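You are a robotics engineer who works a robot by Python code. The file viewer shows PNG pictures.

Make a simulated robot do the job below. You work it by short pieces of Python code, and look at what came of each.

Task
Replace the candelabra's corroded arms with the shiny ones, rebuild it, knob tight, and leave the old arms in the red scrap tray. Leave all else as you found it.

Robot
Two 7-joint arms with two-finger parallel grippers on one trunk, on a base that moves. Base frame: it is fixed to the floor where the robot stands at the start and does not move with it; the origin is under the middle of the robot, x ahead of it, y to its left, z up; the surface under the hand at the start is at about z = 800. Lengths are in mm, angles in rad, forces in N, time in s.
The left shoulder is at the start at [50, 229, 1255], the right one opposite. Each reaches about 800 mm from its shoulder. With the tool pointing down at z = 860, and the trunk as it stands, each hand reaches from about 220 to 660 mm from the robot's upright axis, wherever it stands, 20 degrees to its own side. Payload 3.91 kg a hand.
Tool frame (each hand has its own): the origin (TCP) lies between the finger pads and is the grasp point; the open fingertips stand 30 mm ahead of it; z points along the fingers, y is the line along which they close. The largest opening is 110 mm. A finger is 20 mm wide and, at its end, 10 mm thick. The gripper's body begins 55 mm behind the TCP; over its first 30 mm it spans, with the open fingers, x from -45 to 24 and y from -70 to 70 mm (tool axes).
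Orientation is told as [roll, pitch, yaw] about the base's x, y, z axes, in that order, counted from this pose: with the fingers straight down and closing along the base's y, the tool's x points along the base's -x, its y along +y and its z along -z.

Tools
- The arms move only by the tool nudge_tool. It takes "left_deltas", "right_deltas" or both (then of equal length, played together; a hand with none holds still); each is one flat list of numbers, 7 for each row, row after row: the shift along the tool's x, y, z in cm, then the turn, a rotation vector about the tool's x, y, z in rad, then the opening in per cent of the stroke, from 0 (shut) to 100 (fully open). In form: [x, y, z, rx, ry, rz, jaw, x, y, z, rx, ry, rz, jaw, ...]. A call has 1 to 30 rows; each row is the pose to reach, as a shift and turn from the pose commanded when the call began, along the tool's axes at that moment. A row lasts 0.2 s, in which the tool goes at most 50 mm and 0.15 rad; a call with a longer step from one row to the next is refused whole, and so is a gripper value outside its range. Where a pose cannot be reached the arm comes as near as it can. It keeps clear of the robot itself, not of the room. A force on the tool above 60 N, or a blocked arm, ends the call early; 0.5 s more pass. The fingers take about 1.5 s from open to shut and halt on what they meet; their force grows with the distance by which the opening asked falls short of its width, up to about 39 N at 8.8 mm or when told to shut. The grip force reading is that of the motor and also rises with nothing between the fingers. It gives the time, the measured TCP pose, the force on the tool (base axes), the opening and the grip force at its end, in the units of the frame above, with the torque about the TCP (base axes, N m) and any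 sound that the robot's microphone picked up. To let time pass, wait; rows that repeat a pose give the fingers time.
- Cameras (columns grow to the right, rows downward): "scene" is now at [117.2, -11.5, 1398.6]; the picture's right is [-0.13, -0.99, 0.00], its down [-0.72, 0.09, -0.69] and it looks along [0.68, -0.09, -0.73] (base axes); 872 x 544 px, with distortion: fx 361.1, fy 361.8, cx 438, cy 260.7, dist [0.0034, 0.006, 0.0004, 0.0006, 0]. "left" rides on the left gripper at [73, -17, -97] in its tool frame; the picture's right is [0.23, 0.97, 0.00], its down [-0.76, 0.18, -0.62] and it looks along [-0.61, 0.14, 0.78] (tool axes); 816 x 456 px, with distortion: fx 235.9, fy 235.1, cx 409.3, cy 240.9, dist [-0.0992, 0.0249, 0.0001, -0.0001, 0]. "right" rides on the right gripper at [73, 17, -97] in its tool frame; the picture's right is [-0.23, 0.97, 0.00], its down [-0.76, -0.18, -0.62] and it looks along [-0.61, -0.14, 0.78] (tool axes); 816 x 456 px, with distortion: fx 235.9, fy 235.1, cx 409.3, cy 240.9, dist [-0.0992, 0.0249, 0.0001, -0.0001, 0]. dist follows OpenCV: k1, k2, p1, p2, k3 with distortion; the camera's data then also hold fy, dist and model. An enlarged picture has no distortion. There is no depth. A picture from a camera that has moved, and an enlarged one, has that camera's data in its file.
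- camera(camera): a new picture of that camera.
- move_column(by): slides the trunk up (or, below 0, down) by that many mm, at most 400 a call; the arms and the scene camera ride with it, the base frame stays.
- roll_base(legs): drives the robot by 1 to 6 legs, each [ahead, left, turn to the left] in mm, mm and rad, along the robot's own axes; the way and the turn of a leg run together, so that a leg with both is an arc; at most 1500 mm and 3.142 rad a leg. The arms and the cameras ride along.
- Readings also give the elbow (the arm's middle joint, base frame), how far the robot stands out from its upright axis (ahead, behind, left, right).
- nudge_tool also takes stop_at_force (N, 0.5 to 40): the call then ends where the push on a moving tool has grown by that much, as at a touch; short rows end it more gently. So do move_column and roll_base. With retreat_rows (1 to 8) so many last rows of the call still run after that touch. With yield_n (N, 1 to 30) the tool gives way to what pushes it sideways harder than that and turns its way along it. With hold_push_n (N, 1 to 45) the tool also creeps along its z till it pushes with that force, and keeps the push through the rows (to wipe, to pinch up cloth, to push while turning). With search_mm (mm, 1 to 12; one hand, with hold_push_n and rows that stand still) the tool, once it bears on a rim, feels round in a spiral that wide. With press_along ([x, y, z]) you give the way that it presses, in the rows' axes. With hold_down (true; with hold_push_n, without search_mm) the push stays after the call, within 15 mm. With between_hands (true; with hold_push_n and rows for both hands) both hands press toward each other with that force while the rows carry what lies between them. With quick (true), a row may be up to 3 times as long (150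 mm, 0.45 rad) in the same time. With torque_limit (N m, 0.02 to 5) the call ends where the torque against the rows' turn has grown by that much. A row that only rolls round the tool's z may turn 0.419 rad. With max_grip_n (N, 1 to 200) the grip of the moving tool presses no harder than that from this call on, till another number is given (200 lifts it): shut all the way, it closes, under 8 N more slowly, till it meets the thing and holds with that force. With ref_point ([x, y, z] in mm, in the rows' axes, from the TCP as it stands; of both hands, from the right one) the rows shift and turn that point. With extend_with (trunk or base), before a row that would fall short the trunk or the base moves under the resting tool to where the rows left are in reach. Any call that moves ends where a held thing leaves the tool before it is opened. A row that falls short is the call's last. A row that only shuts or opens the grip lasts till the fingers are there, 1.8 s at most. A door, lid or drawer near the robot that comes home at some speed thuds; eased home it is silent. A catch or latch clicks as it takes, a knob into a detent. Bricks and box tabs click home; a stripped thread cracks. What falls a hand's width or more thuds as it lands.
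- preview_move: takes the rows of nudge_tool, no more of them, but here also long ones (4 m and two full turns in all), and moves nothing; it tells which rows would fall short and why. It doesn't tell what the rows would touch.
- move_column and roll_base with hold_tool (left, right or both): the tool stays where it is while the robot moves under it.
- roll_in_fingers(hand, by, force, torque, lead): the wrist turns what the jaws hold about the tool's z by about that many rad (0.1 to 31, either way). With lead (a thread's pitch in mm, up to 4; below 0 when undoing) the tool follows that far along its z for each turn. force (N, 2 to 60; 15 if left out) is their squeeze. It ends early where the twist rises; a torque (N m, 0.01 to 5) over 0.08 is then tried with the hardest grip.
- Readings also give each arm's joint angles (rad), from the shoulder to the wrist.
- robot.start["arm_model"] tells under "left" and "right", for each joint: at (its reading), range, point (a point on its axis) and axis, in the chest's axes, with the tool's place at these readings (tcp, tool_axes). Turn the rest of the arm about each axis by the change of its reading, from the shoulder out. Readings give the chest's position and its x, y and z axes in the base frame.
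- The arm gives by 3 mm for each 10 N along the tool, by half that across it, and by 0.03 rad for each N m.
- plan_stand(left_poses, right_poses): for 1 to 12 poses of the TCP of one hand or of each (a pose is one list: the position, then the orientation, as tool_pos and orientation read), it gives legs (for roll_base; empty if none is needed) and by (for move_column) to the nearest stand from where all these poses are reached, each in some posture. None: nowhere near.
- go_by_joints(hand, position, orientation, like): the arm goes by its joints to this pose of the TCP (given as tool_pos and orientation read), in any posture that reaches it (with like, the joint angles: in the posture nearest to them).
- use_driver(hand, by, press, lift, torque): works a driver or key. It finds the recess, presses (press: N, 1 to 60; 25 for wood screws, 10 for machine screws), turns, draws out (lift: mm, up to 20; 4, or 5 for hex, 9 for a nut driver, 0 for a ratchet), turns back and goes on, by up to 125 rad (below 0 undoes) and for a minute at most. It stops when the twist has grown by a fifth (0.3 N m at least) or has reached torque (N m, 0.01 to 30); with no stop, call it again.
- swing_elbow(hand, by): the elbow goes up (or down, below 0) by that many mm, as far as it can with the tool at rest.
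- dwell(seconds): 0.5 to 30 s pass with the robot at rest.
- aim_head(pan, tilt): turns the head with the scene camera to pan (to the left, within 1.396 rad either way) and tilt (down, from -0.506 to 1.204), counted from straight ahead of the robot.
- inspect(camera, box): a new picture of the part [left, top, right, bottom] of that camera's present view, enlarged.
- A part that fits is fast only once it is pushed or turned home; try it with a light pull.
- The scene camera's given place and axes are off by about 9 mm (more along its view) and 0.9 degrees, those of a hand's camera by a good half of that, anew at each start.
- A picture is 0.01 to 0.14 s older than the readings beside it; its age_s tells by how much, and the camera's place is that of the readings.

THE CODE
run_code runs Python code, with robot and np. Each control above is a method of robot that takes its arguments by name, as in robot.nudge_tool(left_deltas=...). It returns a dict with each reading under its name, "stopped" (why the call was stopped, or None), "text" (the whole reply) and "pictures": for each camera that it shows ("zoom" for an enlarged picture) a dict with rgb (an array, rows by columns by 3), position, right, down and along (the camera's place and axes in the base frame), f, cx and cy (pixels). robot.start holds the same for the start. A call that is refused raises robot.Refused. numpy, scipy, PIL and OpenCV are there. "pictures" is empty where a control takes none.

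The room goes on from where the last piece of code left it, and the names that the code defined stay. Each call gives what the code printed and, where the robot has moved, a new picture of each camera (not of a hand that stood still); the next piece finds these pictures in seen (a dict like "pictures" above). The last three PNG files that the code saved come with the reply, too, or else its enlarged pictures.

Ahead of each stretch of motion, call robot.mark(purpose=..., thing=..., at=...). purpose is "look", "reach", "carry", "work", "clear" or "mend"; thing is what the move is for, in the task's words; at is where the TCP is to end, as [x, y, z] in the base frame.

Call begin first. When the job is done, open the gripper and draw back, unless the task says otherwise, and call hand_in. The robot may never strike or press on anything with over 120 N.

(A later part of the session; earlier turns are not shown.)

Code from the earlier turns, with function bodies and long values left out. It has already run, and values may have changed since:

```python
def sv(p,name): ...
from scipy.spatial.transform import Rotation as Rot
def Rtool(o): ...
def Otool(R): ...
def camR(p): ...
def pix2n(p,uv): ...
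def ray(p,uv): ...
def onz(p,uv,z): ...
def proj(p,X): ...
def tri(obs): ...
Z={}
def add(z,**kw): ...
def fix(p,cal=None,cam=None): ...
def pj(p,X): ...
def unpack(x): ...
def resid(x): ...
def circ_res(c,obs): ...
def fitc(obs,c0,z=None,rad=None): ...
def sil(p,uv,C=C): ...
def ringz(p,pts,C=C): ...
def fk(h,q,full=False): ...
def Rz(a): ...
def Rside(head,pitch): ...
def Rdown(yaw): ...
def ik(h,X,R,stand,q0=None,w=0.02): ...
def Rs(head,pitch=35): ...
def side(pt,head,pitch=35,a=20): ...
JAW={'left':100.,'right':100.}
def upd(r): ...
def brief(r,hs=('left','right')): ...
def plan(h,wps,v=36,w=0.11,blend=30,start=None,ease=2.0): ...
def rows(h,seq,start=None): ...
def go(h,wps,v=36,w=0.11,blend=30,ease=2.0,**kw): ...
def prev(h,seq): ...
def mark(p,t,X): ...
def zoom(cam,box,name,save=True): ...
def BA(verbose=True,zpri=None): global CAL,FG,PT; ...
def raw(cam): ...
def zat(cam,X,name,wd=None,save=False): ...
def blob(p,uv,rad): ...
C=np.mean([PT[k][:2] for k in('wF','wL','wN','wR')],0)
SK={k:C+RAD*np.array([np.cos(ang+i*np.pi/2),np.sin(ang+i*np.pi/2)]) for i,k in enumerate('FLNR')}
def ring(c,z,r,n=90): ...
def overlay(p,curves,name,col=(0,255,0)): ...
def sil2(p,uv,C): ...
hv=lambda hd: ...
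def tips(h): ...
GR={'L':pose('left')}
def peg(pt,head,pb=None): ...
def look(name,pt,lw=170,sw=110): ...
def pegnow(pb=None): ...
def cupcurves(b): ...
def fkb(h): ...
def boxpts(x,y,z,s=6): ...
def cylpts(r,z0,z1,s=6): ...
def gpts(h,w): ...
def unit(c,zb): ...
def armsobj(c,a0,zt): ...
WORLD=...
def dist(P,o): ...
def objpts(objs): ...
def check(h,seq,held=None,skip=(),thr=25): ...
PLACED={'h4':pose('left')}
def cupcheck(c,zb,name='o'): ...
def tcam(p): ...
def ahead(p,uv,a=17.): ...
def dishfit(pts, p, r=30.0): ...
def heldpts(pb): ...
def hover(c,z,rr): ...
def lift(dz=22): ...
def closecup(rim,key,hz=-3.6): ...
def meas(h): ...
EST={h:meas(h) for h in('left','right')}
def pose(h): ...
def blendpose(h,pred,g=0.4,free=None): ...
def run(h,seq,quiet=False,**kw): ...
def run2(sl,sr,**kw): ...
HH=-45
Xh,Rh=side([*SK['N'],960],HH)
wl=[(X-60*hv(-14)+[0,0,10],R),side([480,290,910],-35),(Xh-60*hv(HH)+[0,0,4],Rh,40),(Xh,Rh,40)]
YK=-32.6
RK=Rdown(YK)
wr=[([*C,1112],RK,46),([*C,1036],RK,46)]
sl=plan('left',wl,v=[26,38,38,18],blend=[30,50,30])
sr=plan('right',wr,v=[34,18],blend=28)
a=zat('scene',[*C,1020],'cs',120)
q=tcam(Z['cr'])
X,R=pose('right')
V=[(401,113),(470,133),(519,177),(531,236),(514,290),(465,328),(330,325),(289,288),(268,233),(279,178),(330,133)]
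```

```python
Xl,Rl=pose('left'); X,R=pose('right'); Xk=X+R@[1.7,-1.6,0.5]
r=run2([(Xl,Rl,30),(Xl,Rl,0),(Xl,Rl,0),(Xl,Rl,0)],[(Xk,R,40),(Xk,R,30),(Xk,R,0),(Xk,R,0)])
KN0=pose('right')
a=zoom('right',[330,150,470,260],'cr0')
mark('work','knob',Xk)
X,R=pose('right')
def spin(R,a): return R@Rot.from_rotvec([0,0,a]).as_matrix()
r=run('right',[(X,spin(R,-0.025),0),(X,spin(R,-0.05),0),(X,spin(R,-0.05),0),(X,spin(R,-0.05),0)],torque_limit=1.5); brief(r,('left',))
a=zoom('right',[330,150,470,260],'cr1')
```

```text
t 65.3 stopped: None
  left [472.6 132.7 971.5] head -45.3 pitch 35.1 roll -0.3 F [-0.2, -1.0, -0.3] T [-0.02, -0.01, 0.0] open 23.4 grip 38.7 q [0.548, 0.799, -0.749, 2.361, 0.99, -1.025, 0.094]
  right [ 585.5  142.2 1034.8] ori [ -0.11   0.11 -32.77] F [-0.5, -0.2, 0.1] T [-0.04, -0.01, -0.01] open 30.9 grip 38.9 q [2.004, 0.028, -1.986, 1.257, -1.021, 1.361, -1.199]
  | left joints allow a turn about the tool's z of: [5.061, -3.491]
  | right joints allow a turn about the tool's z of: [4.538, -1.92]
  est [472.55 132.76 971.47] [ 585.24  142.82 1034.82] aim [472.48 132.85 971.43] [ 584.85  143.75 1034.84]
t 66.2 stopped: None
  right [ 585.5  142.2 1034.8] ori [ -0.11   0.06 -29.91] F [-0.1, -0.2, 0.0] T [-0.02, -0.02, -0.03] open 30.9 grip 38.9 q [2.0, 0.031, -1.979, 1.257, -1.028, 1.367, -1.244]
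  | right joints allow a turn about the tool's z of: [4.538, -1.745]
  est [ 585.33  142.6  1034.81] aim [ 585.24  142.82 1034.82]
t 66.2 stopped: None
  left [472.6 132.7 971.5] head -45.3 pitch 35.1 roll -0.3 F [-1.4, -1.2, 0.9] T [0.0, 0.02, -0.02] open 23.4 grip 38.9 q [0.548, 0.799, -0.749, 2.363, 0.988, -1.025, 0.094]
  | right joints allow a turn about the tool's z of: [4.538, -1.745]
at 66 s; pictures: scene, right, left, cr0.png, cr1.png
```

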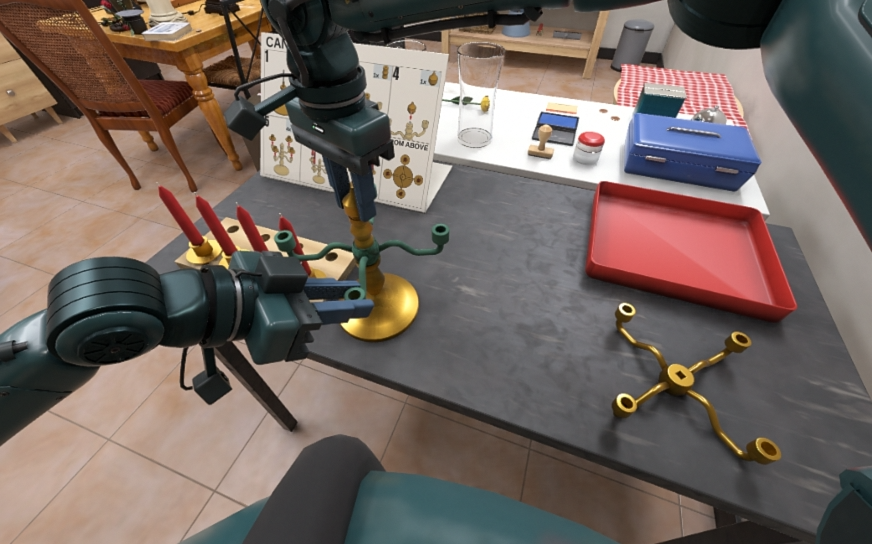

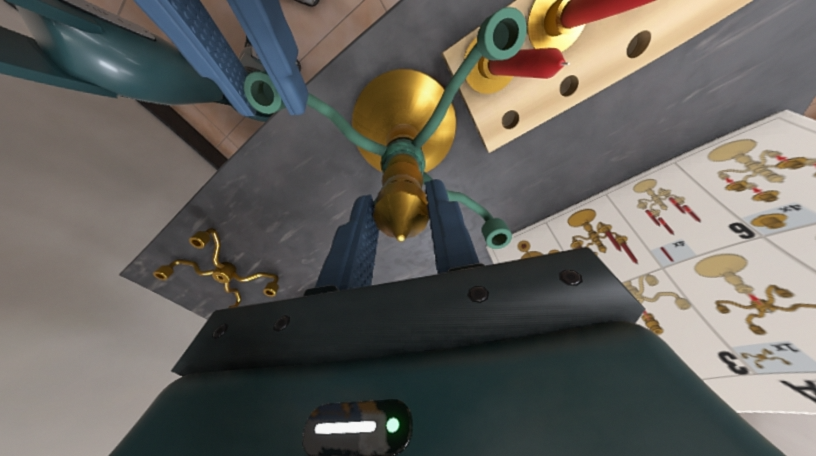

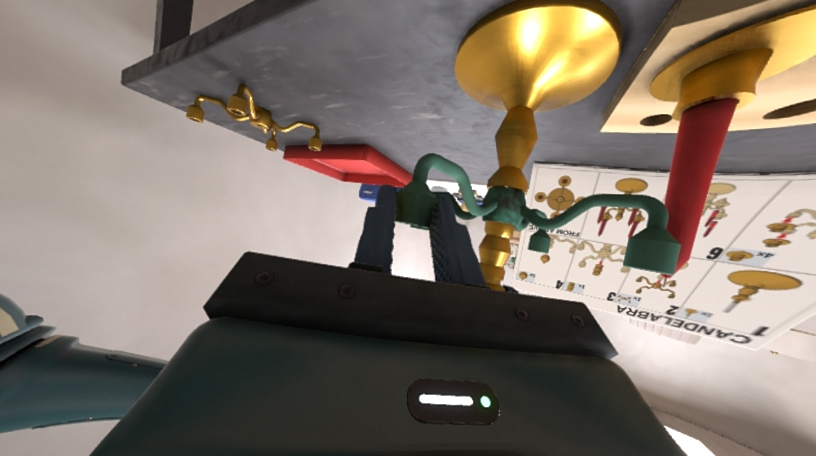

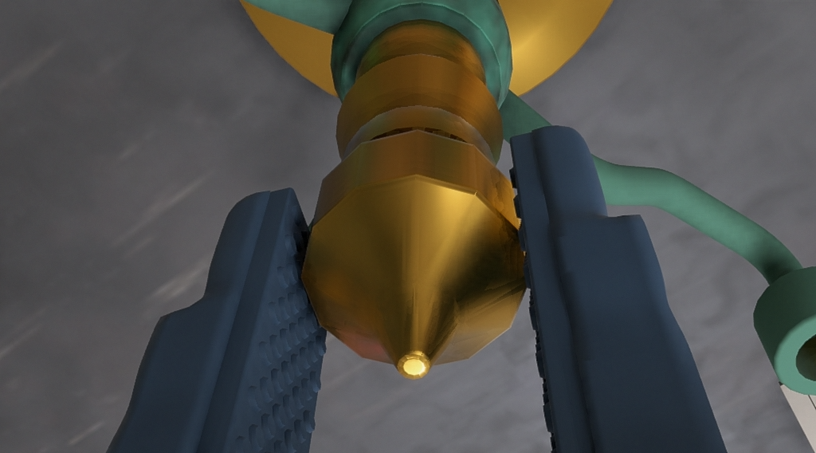

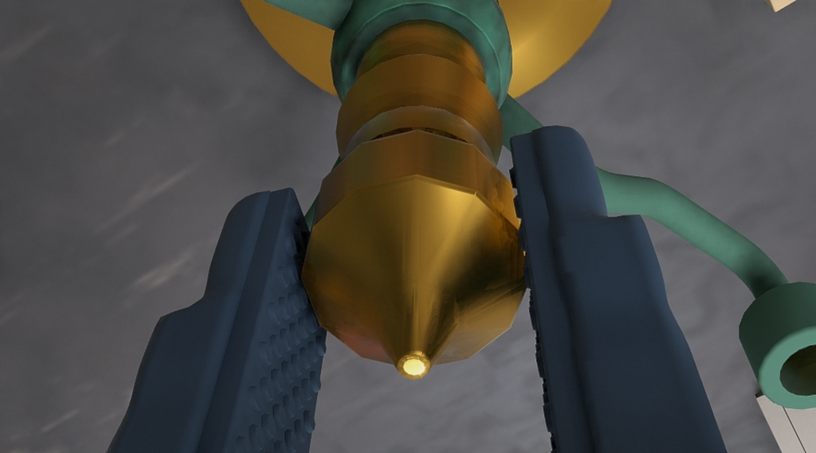

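```python
s0=zat('scene',[*C,1015],'kn0',90,True)
r=upd(robot.roll_in_fingers(hand='right',by=-12.6,force=20,lead=-1.5)); brief(r)
EST['right']=meas('right'); JAW['right']=r['right_opening']/1.1
s1=zat('scene',[*C,1015],'kn1',90,True)
a=zoom('right',[330,150,470,260],'cr1')
```

```text
t 123.0 stopped: None
  left [472.6 132.8 971.6] head -45.3 pitch 35.0 roll -0.2 F [0.2, -0.4, 1.7] T [0.04, -0.03, 0.01] open 23.4 grip 38.4 q [0.548, 0.799, -0.749, 2.363, 0.988, -1.025, 0.093]
  right [ 585.9  142.8 1038.3] ori [  0.29  -0.52 -28.25] F [-0.7, -0.3, -0.1] T [0.04, -0.02, 0.0] open 48.5 grip 0.0 q [1.747, 0.091, -1.587, 1.267, -1.412, 1.62, -1.175]
  | fingers rolled: -12.601
  | strokes: 5
at 123 s; pictures: scene, right, kn0.png, kn1.png, cr1.png
```

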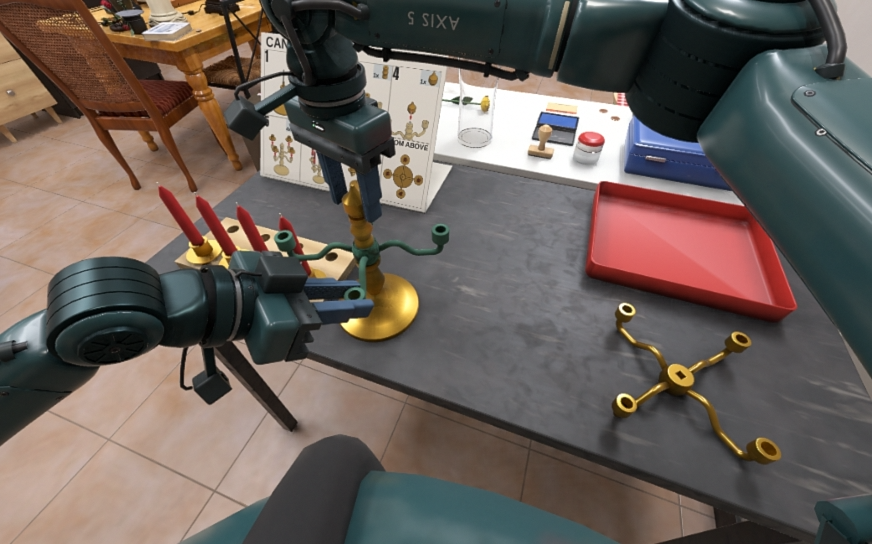

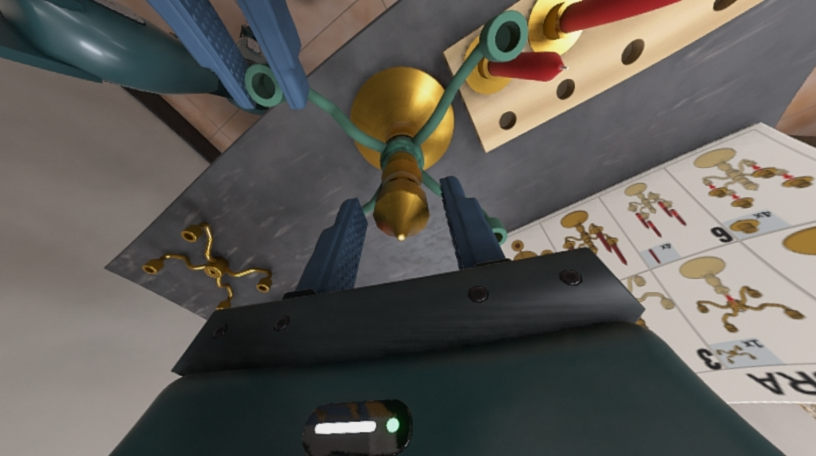

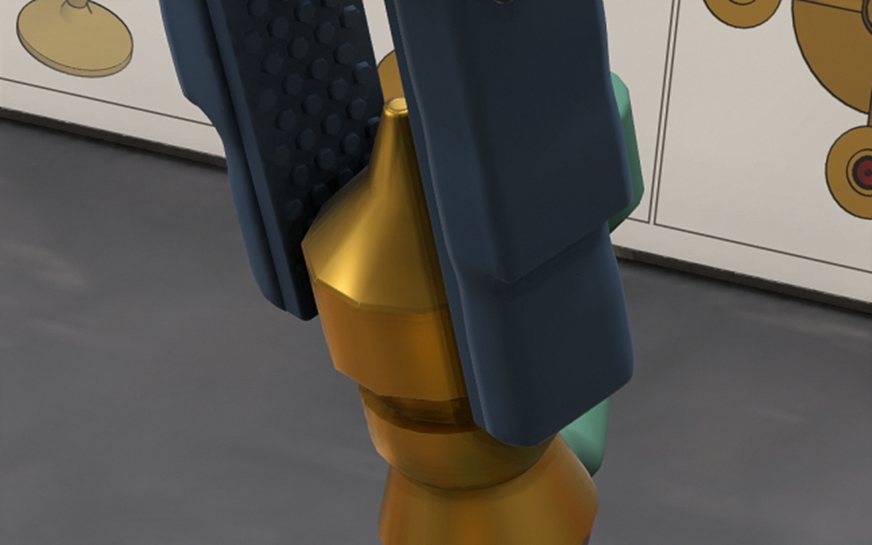

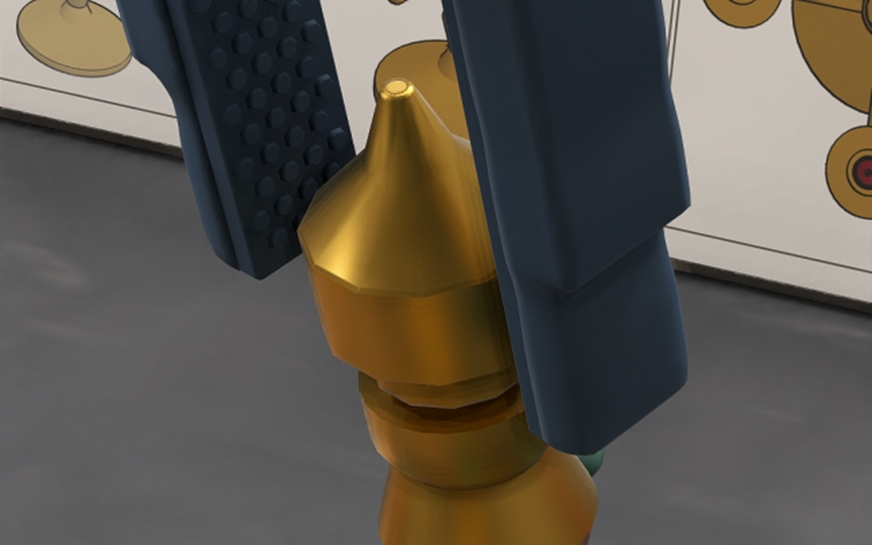

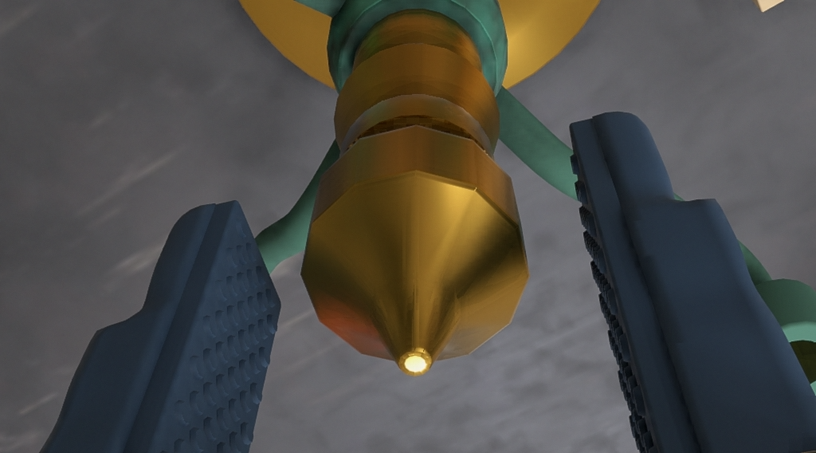

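```python
print(sil2(fix(Z['kn0']),(396,105),C),sil2(fix(Z['kn1']),(398,87),C))
r=upd(robot.roll_in_fingers(hand='right',by=-31,force=20,lead=-1.25)); brief(r)
EST['right']=meas('right'); JAW['right']=r['right_opening']/1.1 if r['right_grip_force']<3 else 0.
s1=zat('scene',[*C,1015],'kn2',90,True)
a=zoom('right',[330,150,470,260],'cr2')
```

```text
(np.float64(0.8374460964867757), np.float64(1041.6183650949793)) (np.float64(0.11987207187120004), np.float64(1044.1233863548014))
t 180.7 stopped: it has come off its thread and is still held
  left [472.5 132.8 971.8] head -45.3 pitch 35.0 roll -0.2 F [-0.4, -0.2, 1.5] T [0.02, 0.02, 0.0] open 23.4 grip 39.4 q [0.548, 0.801, -0.749, 2.363, 0.988, -1.025, 0.094]
  right [ 585.4  144.  1045.2] ori [-0.34 -0.4  51.8 ] F [1.1, 0.1, -1.0] T [0.03, -0.03, -0.03] open 31.7 grip 18.7 q [1.679, 0.082, -1.464, 1.257, -1.513, 1.712, -2.567]
  | fingers rolled: -13.963
  | strokes: 5
  | stopped: it has come off its thread and is still held
at 181 s; pictures: scene, right, kn2.png, cr2.png
```

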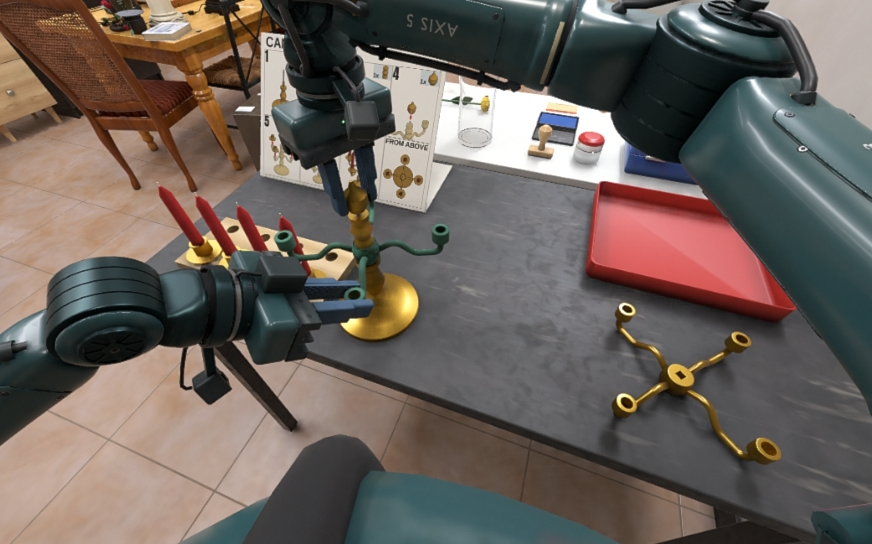

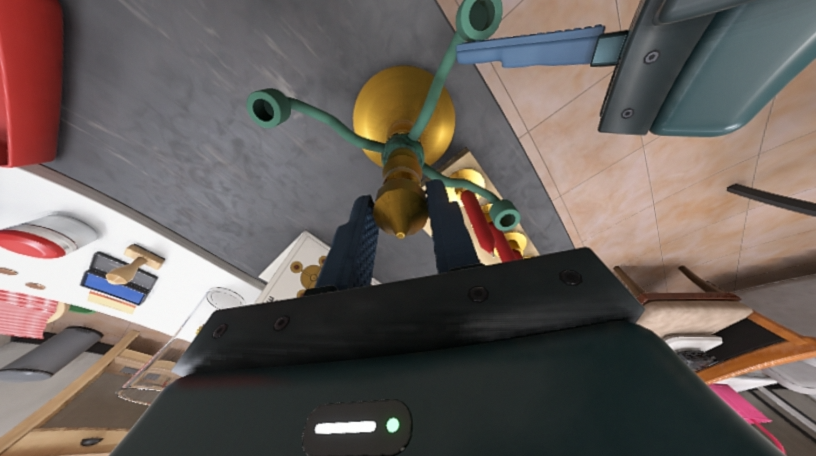

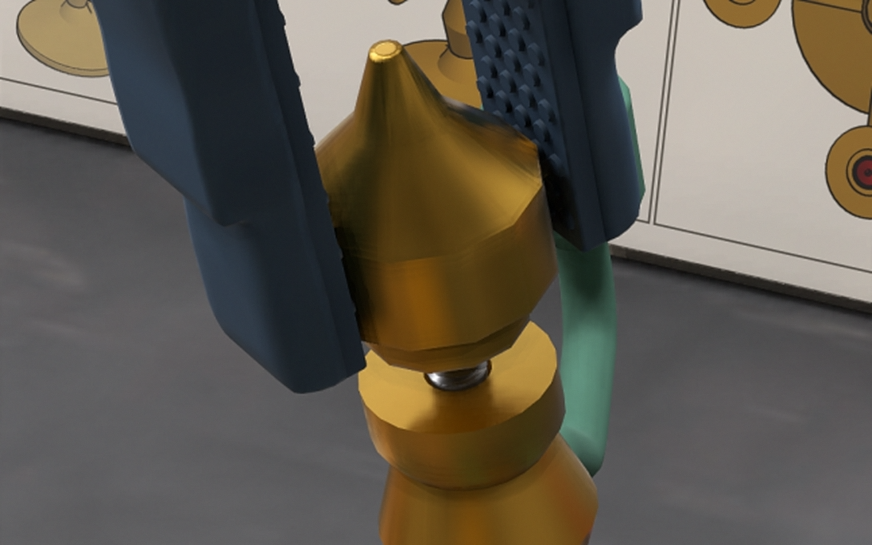

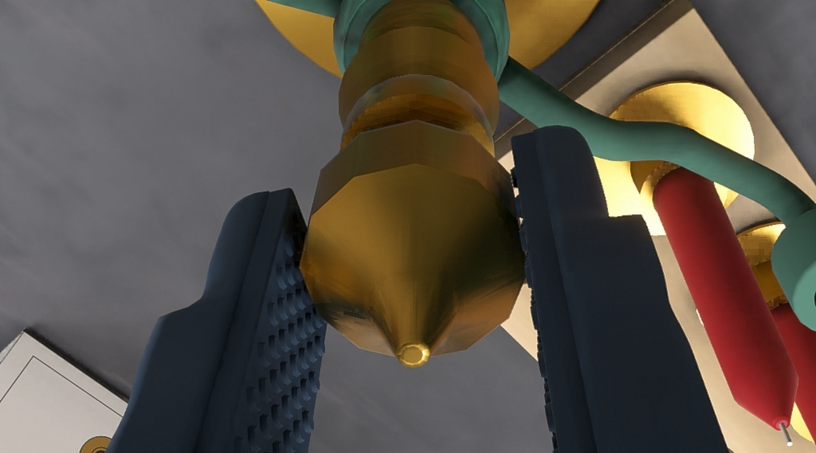

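```python
ktz=sil2(fix(Z['kn2']),(385,48),C)[1]; X,R=pose('right'); KOFF=X[2]-(ktz-41.6); print('knob bottom',ktz-41.6,'below TCP',KOFF)
KUP=pose('right')
KP=np.array([555.,-95.]); SP=np.array([640.,-110.])
mark('carry','knob',[*KP,801+KOFF])
r=go('right',[(X+[0,0,20],Rdown(51.8),0)],v=7,stop_at_force=5)
WORLD['col']=[('cyl',*C,949,1000,15),('cyl',*C,1000,1012,4)]
if r['stopped'] is None:
    hk=objpts([('cyl',0,0,KOFF-42,KOFF,16)])
    w=[([C[0]-5,C[1]-40,1075],Rdown(40)),([*KP,1040],Rdown(-20)),([*KP,801+KOFF+8],Rdown(-32.6))]
    seq=plan('right',w,v=[30,38,36],w=0.12,blend=[20,70]); check('right',seq,hk,thr=40); prev('right',seq)
zat('scene',[*C,1015],'kn3',90,True)
```

```text
knob bottom 1008.3030704537022 below TCP 36.89692954629788
t 182.1 stopped: None
  right [ 586.3  143.1 1065.3] ori [ 0.   -0.17 51.68] F [-1.0, -0.3, -1.1] T [-0.03, 0.03, 0.01] open 30.9 grip 38.0 q [1.71, 0.075, -1.442, 1.229, -1.485, 1.747, -2.581]
  | right joints allow a turn about the tool's z of: [5.585, -0.349]
  est [ 585.71  143.69 1065.24] aim [ 585.4  144.  1065.2]
18 rows; near: held-table 9@17.0, fingers-table 16@17.0, held-col 19@0.0, fingers-col 26@-0.5
18 rows: every row is in reach
at 182 s; pictures: scene, right, kn3.png
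```

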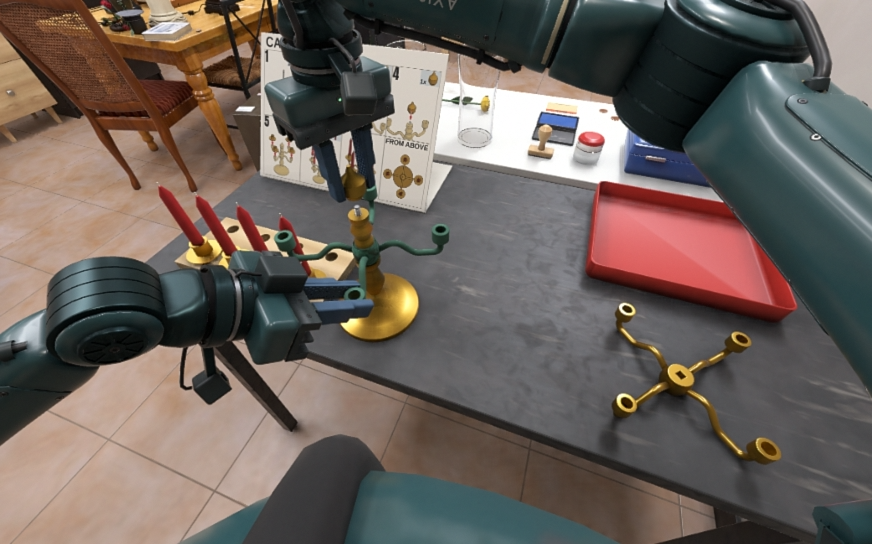

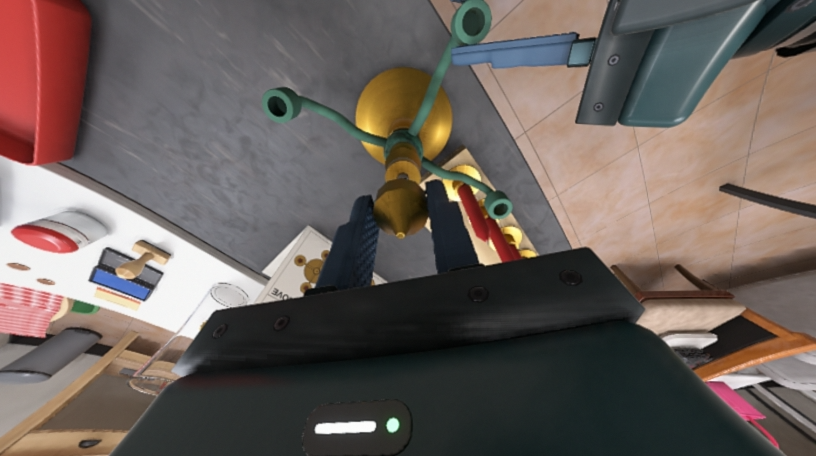

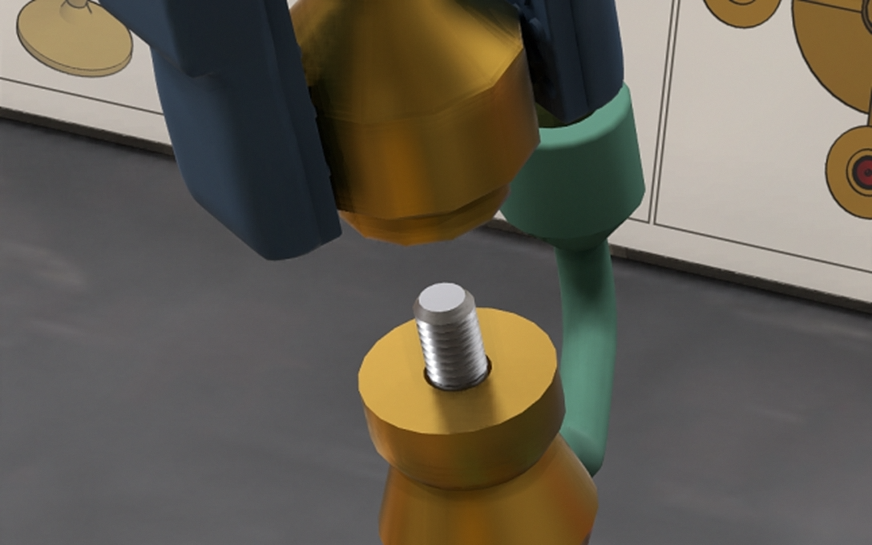

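```python
pk=fix(Z['kn3']); print('rod top',sil2(pk,(441.5,297),C),'spacer top',fitc([(pk,[(359,380),(380,415),(430,433),(490,427),(540,398),(557,360),(535,322),(490,308),(385,333)])],[*C,1000,13],z=1000))
r=run('right',seq)
X,R=pose('right')
r=go('right',[(X+[0,0,-14],R)],v=4,stop_at_force=4)
zat('scene',[*KP,820],'kn4',90,True)
```

```text
rod top (np.float64(0.4481968950934501), np.float64(1011.5798326091792)) spacer top (array([ 586.17,  143.7 , 1000.  ,   13.01]), np.float64(0.12782913188757553))
t 186.0 stopped: None
  right [556.2 -94.3 845.2] ori [ -0.34   0.06 -32.2 ] F [0.3, 0.7, -1.4] T [0.03, -0.04, 0.0] open 30.9 grip 37.6 q [1.321, 0.852, -1.674, 1.988, -1.838, 1.379, -1.115]
  | right joints allow a turn about the tool's z of: [4.189, -1.92]
  est [555.72 -94.58 845.48] aim [555.  -95.  845.9]
t 187.7 stopped: stopped in row 6 (right hand): the force on the tool changed by as much as was asked; the commanded pose now lies on the row's line, as far along as the tool got
  right [555.8 -95.4 836.2] ori [ -0.34   0.06 -32.2 ] F [-0.3, -0.1, 0.8] T [0.03, -0.03, 0.0] open 30.9 grip 37.6 q [1.304, 0.85, -1.681, 1.977, -1.857, 1.365, -1.119]
  | right joints allow a turn about the tool's z of: [4.189, -1.92]
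  | stopped in row 6 (right hand): the force on the tool changed by as much as was asked; the commanded pose now lies on the row's line, as far along as the tool got
  est [555.75 -94.87 836.2 ] aim [555.72 -94.58 831.48]
at 188 s; pictures: scene, right, kn4.png
```

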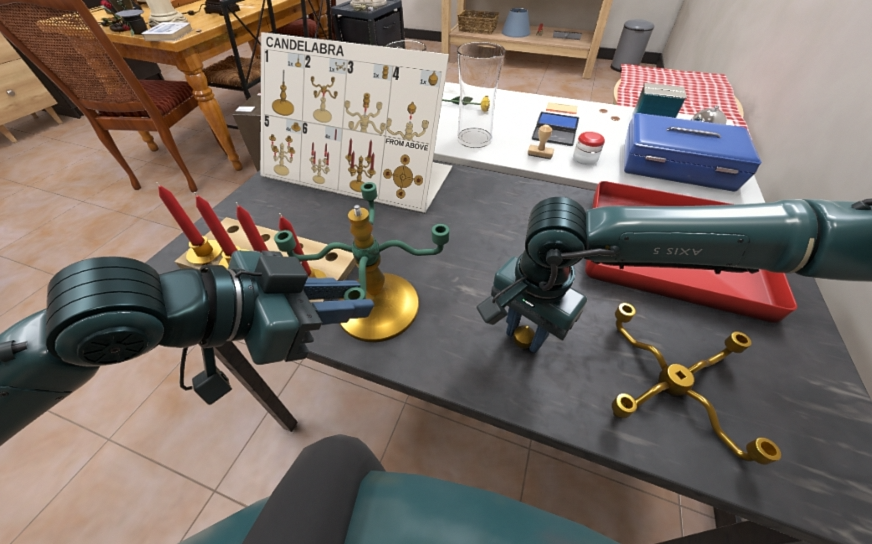

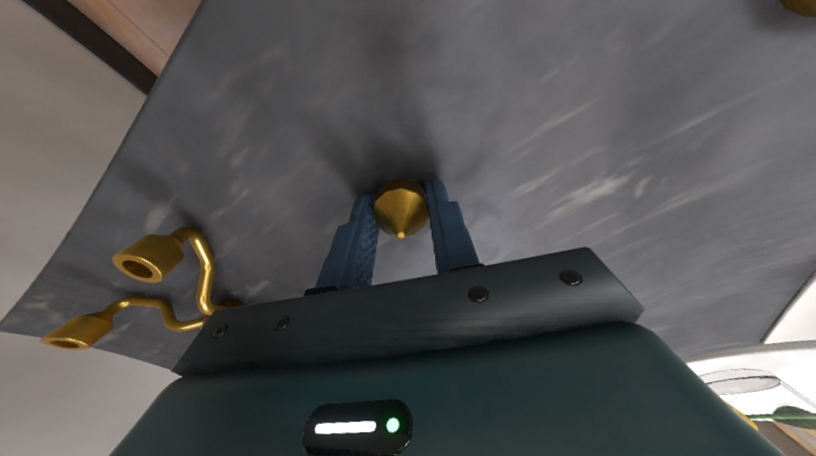

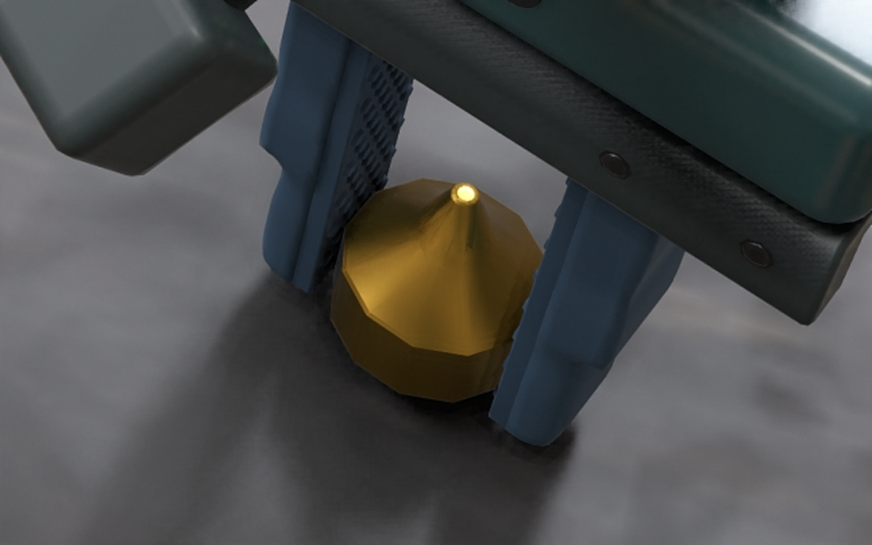

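```python
PLACED['knob']=pose('right'); WORLD['knob']=[('cyl',*KP,800,842,16)]
X,R=pose('right'); CR=np.array([585.6,143.2])
mark('clear','knob on the table',X)
r=run('right',[(X,R,42)],quiet=True)
w=[(X+[0,0,70],R),([KP[0]+8,KP[1]+40,1065],RK),([*CR,1070],RK),([*CR,1015.5],RK)]
seq=plan('right',w,v=[28,38,36,18],blend=[40,70,24]); check('right',seq,thr=30)
mark('reach','spacer',[*CR,1015.5])
r=run('right',seq)
a=zat('right',[*C,995],'cr',170); overlay(a,[ring(CR,1000,13),ring(CR,1011.6,3)]+tips('right'),'or')
a=zat('scene',[*C,995],'cs',120); overlay(a,[ring(C,1000,13)]+tips('right'),'os')
```

```text
17 rows; near: fingers-knob 7@1.0, fingers-col 7@14.5, fingers-table 9@-0.5
t 192.1 stopped: None
  right [ 587.   142.3 1015.9] ori [ -0.06   0.06 -32.66] F [0.1, 0.6, -0.2] T [0.04, -0.01, 0.0] open 45.9 grip 0.0 q [1.649, 0.093, -1.51, 1.271, -1.515, 1.66, -1.093]
  | right joints allow a turn about the tool's z of: [4.014, -1.92]
  est [ 586.44  142.66 1015.74] aim [ 585.6  143.2 1015.5]
at 192 s; pictures: scene, right, or.png, os.png
```

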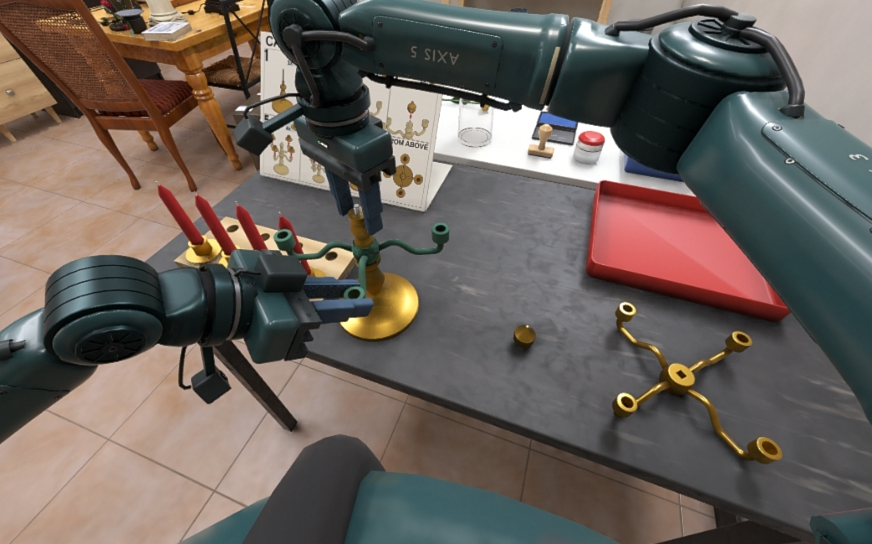

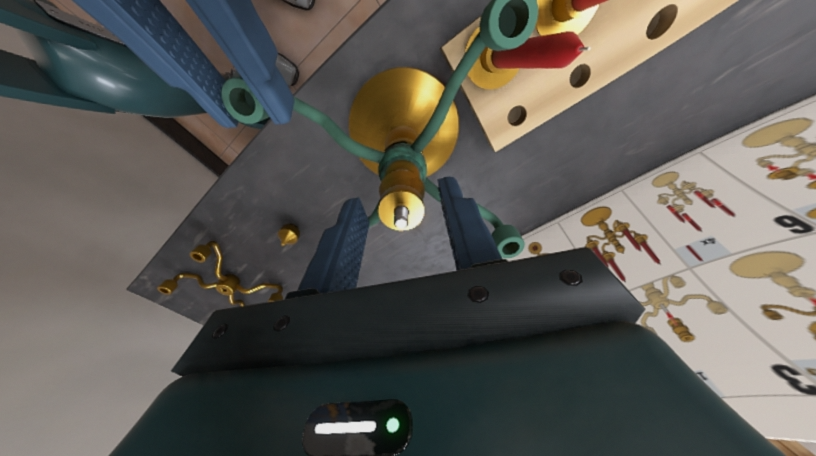

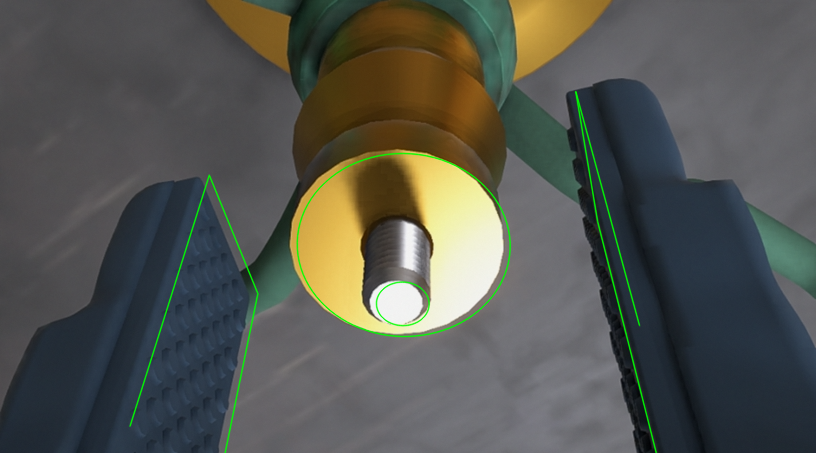

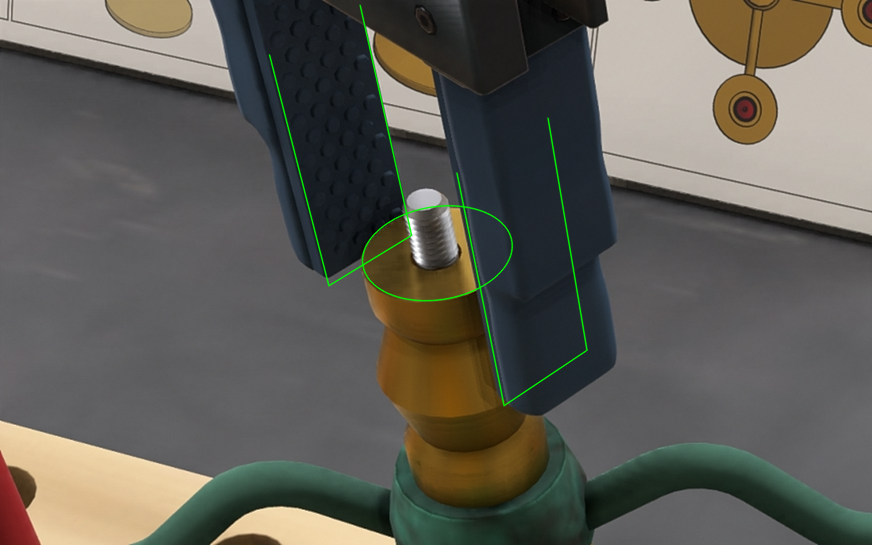

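```python
q=tcam(Z['cr']); X,R=pose('right'); zt=X[2]-1000
pts=[(290,243),(305,195),(345,160),(400,149),(455,163),(490,195),(503,243),(490,288),(450,322),(397,334),(340,320),(303,285)]
c,e=fitc([(q,pts)],[0,0,zt,13],z=zt); print(c,e, fitc([(q,pts)],[0,0,zt,13],rad=13.05)); print('rod',onz(q,(397,302),zt-11.6))
Xs=X+R@[c[0]-0.2,c[1]-0.3,0]
r=run('right',[(Xs,R,34),(Xs,R,0)]); GR['spacer']=pose('right')
zoom('right',[330,150,470,260],'sp0')
X,R=pose('right')
mark('carry','spacer',[*SP,801+66])
if 23<r['right_opening']<29:
    r=go('right',[(X+[0,0,74],R)],v=8,stop_at_force=5)
    zoom('right',[330,130,470,240],'sp1'); zat('scene',[*C,1000],'sp2',150,True)
```

```text
[ 1.89  0.56 15.74 12.97] 0.0869145643111798 (array([ 1.5 ,  0.45, 16.41, 13.05]), np.float64(0.08743117791734975))
rod [[1.73 0.66 4.14]]
t 192.9 stopped: None
  right [ 586.6  143.1 1015.4] ori [ -0.06   0.06 -32.66] F [-0.5, 0.1, 0.0] T [0.01, 0.04, 0.0] open 26.3 grip 39.0 q [1.649, 0.089, -1.51, 1.271, -1.515, 1.66, -1.089]
  | right joints allow a turn about the tool's z of: [4.014, -1.92]
  est [ 585.66  143.55 1015.62] aim [ 585.15  143.79 1015.74]
t 196.6 stopped: None
  right [ 586.   143.5 1089.2] ori [ -0.06   0.06 -32.66] F [0.6, -0.3, -1.9] T [-0.03, -0.01, 0.0] open 26.3 grip 38.9 q [1.766, 0.063, -1.438, 1.196, -1.436, 1.777, -1.115]
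  | right joints allow a turn about the tool's z of: [4.189, -1.745]
  est [ 585.78  143.53 1089.47] aim [ 585.66  143.55 1089.62]
at 197 s; pictures: scene, right, sp0.png, sp1.png, sp2.png
```

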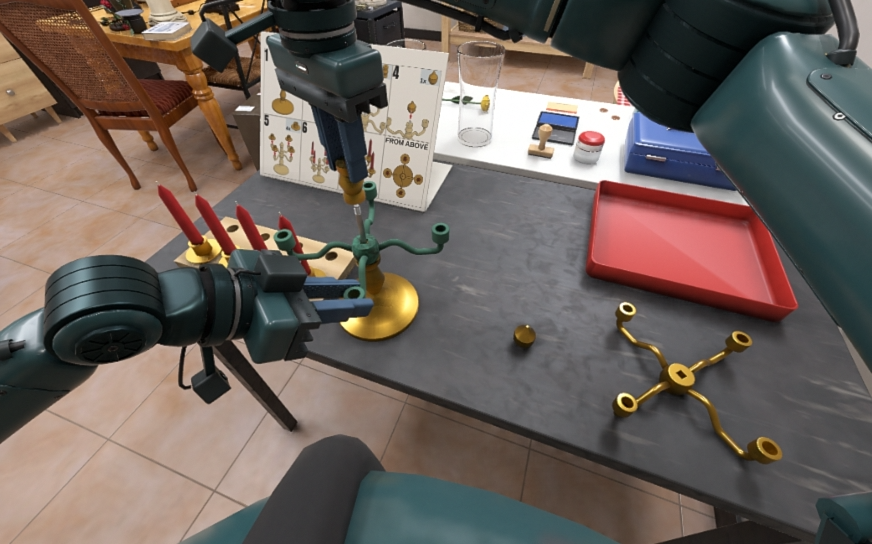

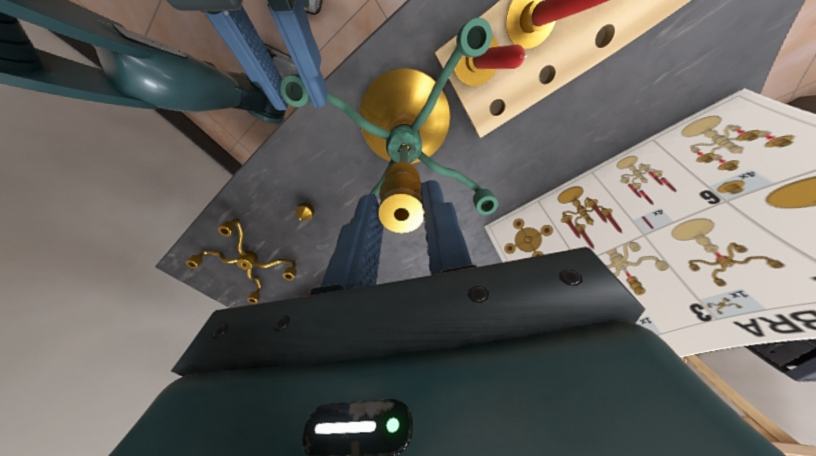

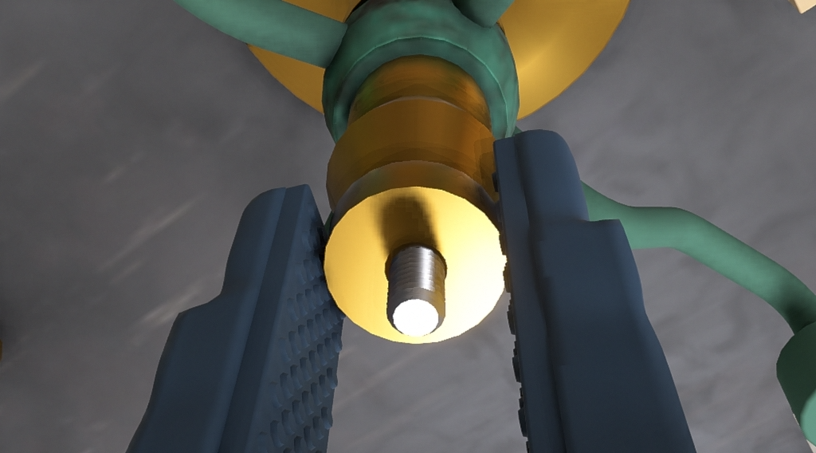

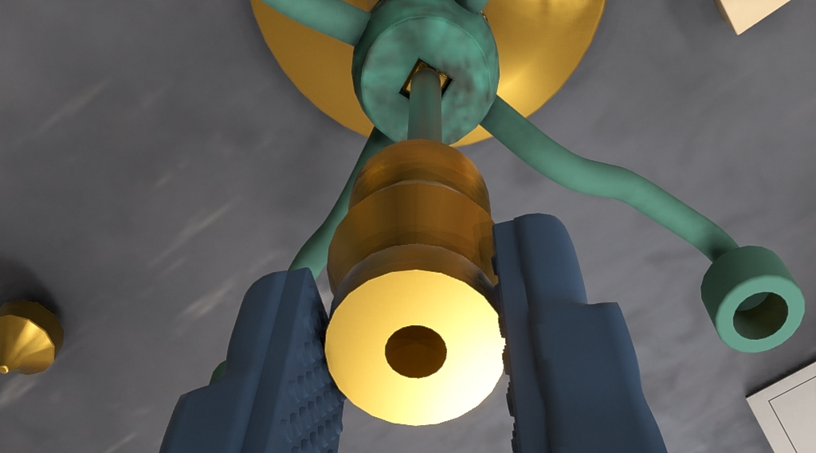

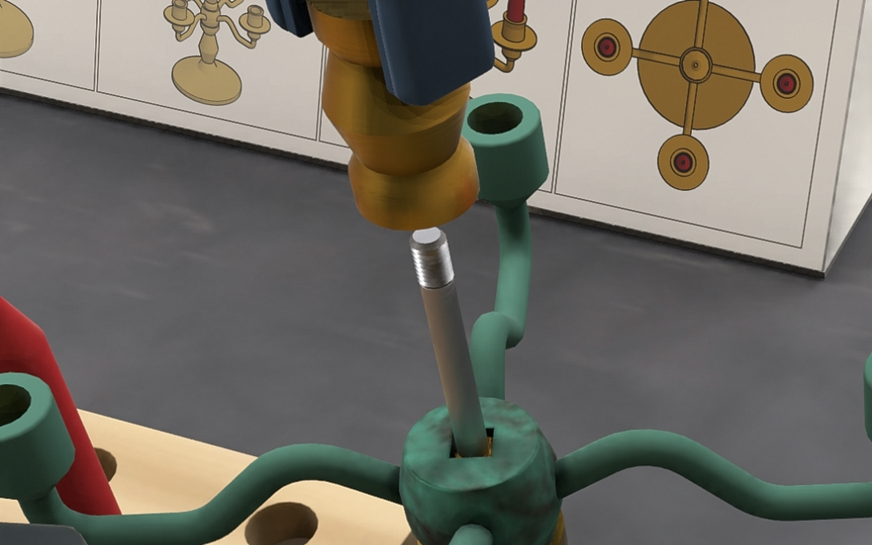

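```python
SOFF=GR['spacer'][0][2]-949.5; print(SOFF)
WORLD['col']=[('cyl',*C,949,1012,4)]
hs=objpts([('cyl',0,0,SOFF-51,SOFF,15)])
w=[([C[0]+8,C[1]-40,1098],RK),([*SP,1060],RK),([*SP,800+SOFF+7],RK)]
sr=plan('right',w,v=[28,38,32],blend=[20,70]); check('right',sr,hs,thr=40); prev('right',sr)
Xl,Rl=pose('left'); PLACED['hold']=(Xl,Rl)
WAIT=side([*(C-150*hv(-35)[:2]),985],-35)
JAW['left']=40.
sl=[(Xl,Rl,20),(Xl,Rl,32),(Xl,Rl,40),(Xl,Rl,40)]+plan('left',[(Xl-45*hv(HH)+[0,0,4],Rl),WAIT],v=[18,22],blend=25); check('left',sl,thr=40); prev('left',sl); JAW['left']=0.
```

```text
66.12132582438312
15 rows; near: held-table 7@14.0, held-col 14@0.0
15 rows: every row is in reach
12 rows; near: fingers-old -1@0.0
12 rows: every row is in reach
at 197 s; pictures: scene
```

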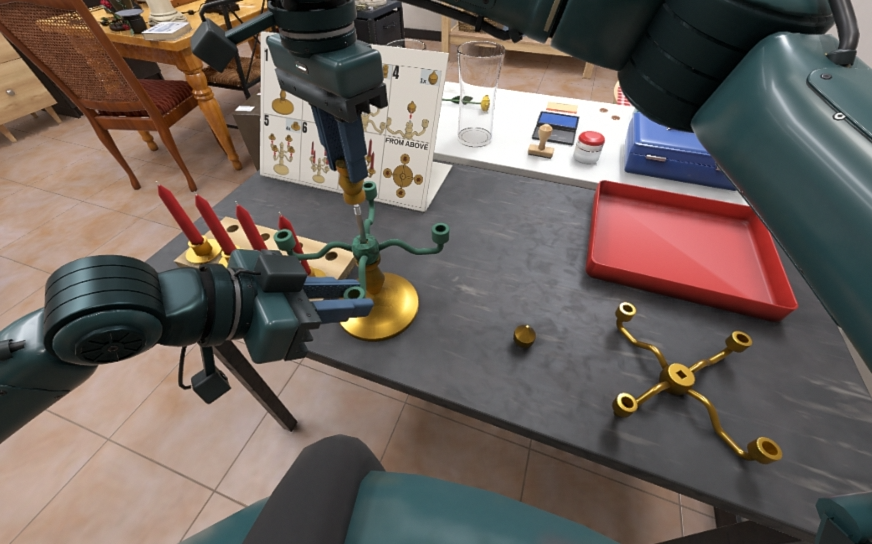

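```python
sl=[(Xl,Rl,40)]*4+sl[4:]
r=run2(sl,sr)
X,R=pose('right')
r=go('right',[(X+[0,0,-13],R)],v=4,stop_at_force=4)
zat('scene',[*SP,830],'sp3',110,True)
```

```text
t 199.9 stopped: None
  left [448.7 237.8 996.1] head -35.4 pitch 35.1 roll -0.2 F [-0.1, 0.5, -1.4] T [-0.03, 0.07, 0.0] open 44.4 grip 0.0 q [0.384, 1.234, -0.49, 2.416, 1.239, -0.789, 0.077]
  right [ 640.5 -110.5  871.7] ori [ -0.06   0.   -32.66] F [0.8, 0.7, -0.8] T [0.0, -0.01, 0.0] open 26.3 grip 39.5 q [1.368, 0.836, -1.593, 1.721, -1.731, 1.424, -1.377]
  | left joints allow a turn about the tool's z of: [3.142, -3.491]
  | right joints allow a turn about the tool's z of: [4.363, -1.571]
  est [449.41 238.33 996.25] [ 640.3  -110.3   872.27] aim [450.48 239.12 996.47] [ 640.   -110.    873.12]
t 201.5 stopped: stopped in row 5 (right hand): the force on the tool changed by as much as was asked; the commanded pose now lies on the row's line, as far along as the tool got
  right [ 639.8 -109.4  866.2] ori [ -0.06   0.   -32.66] F [0.2, 0.3, -0.2] T [-0.02, 0.04, 0.0] open 26.3 grip 38.9 q [1.358, 0.831, -1.597, 1.714, -1.74, 1.412, -1.379]
  | right joints allow a turn about the tool's z of: [4.363, -1.571]
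  | stopped in row 5 (right hand): the force on the tool changed by as much as was asked; the commanded pose now lies on the row's line, as far along as the tool got
  est [ 640.12 -109.98  866.2 ] aim [ 640.3  -110.3   859.27]
at 201 s; pictures: scene, right, left, sp3.png
```

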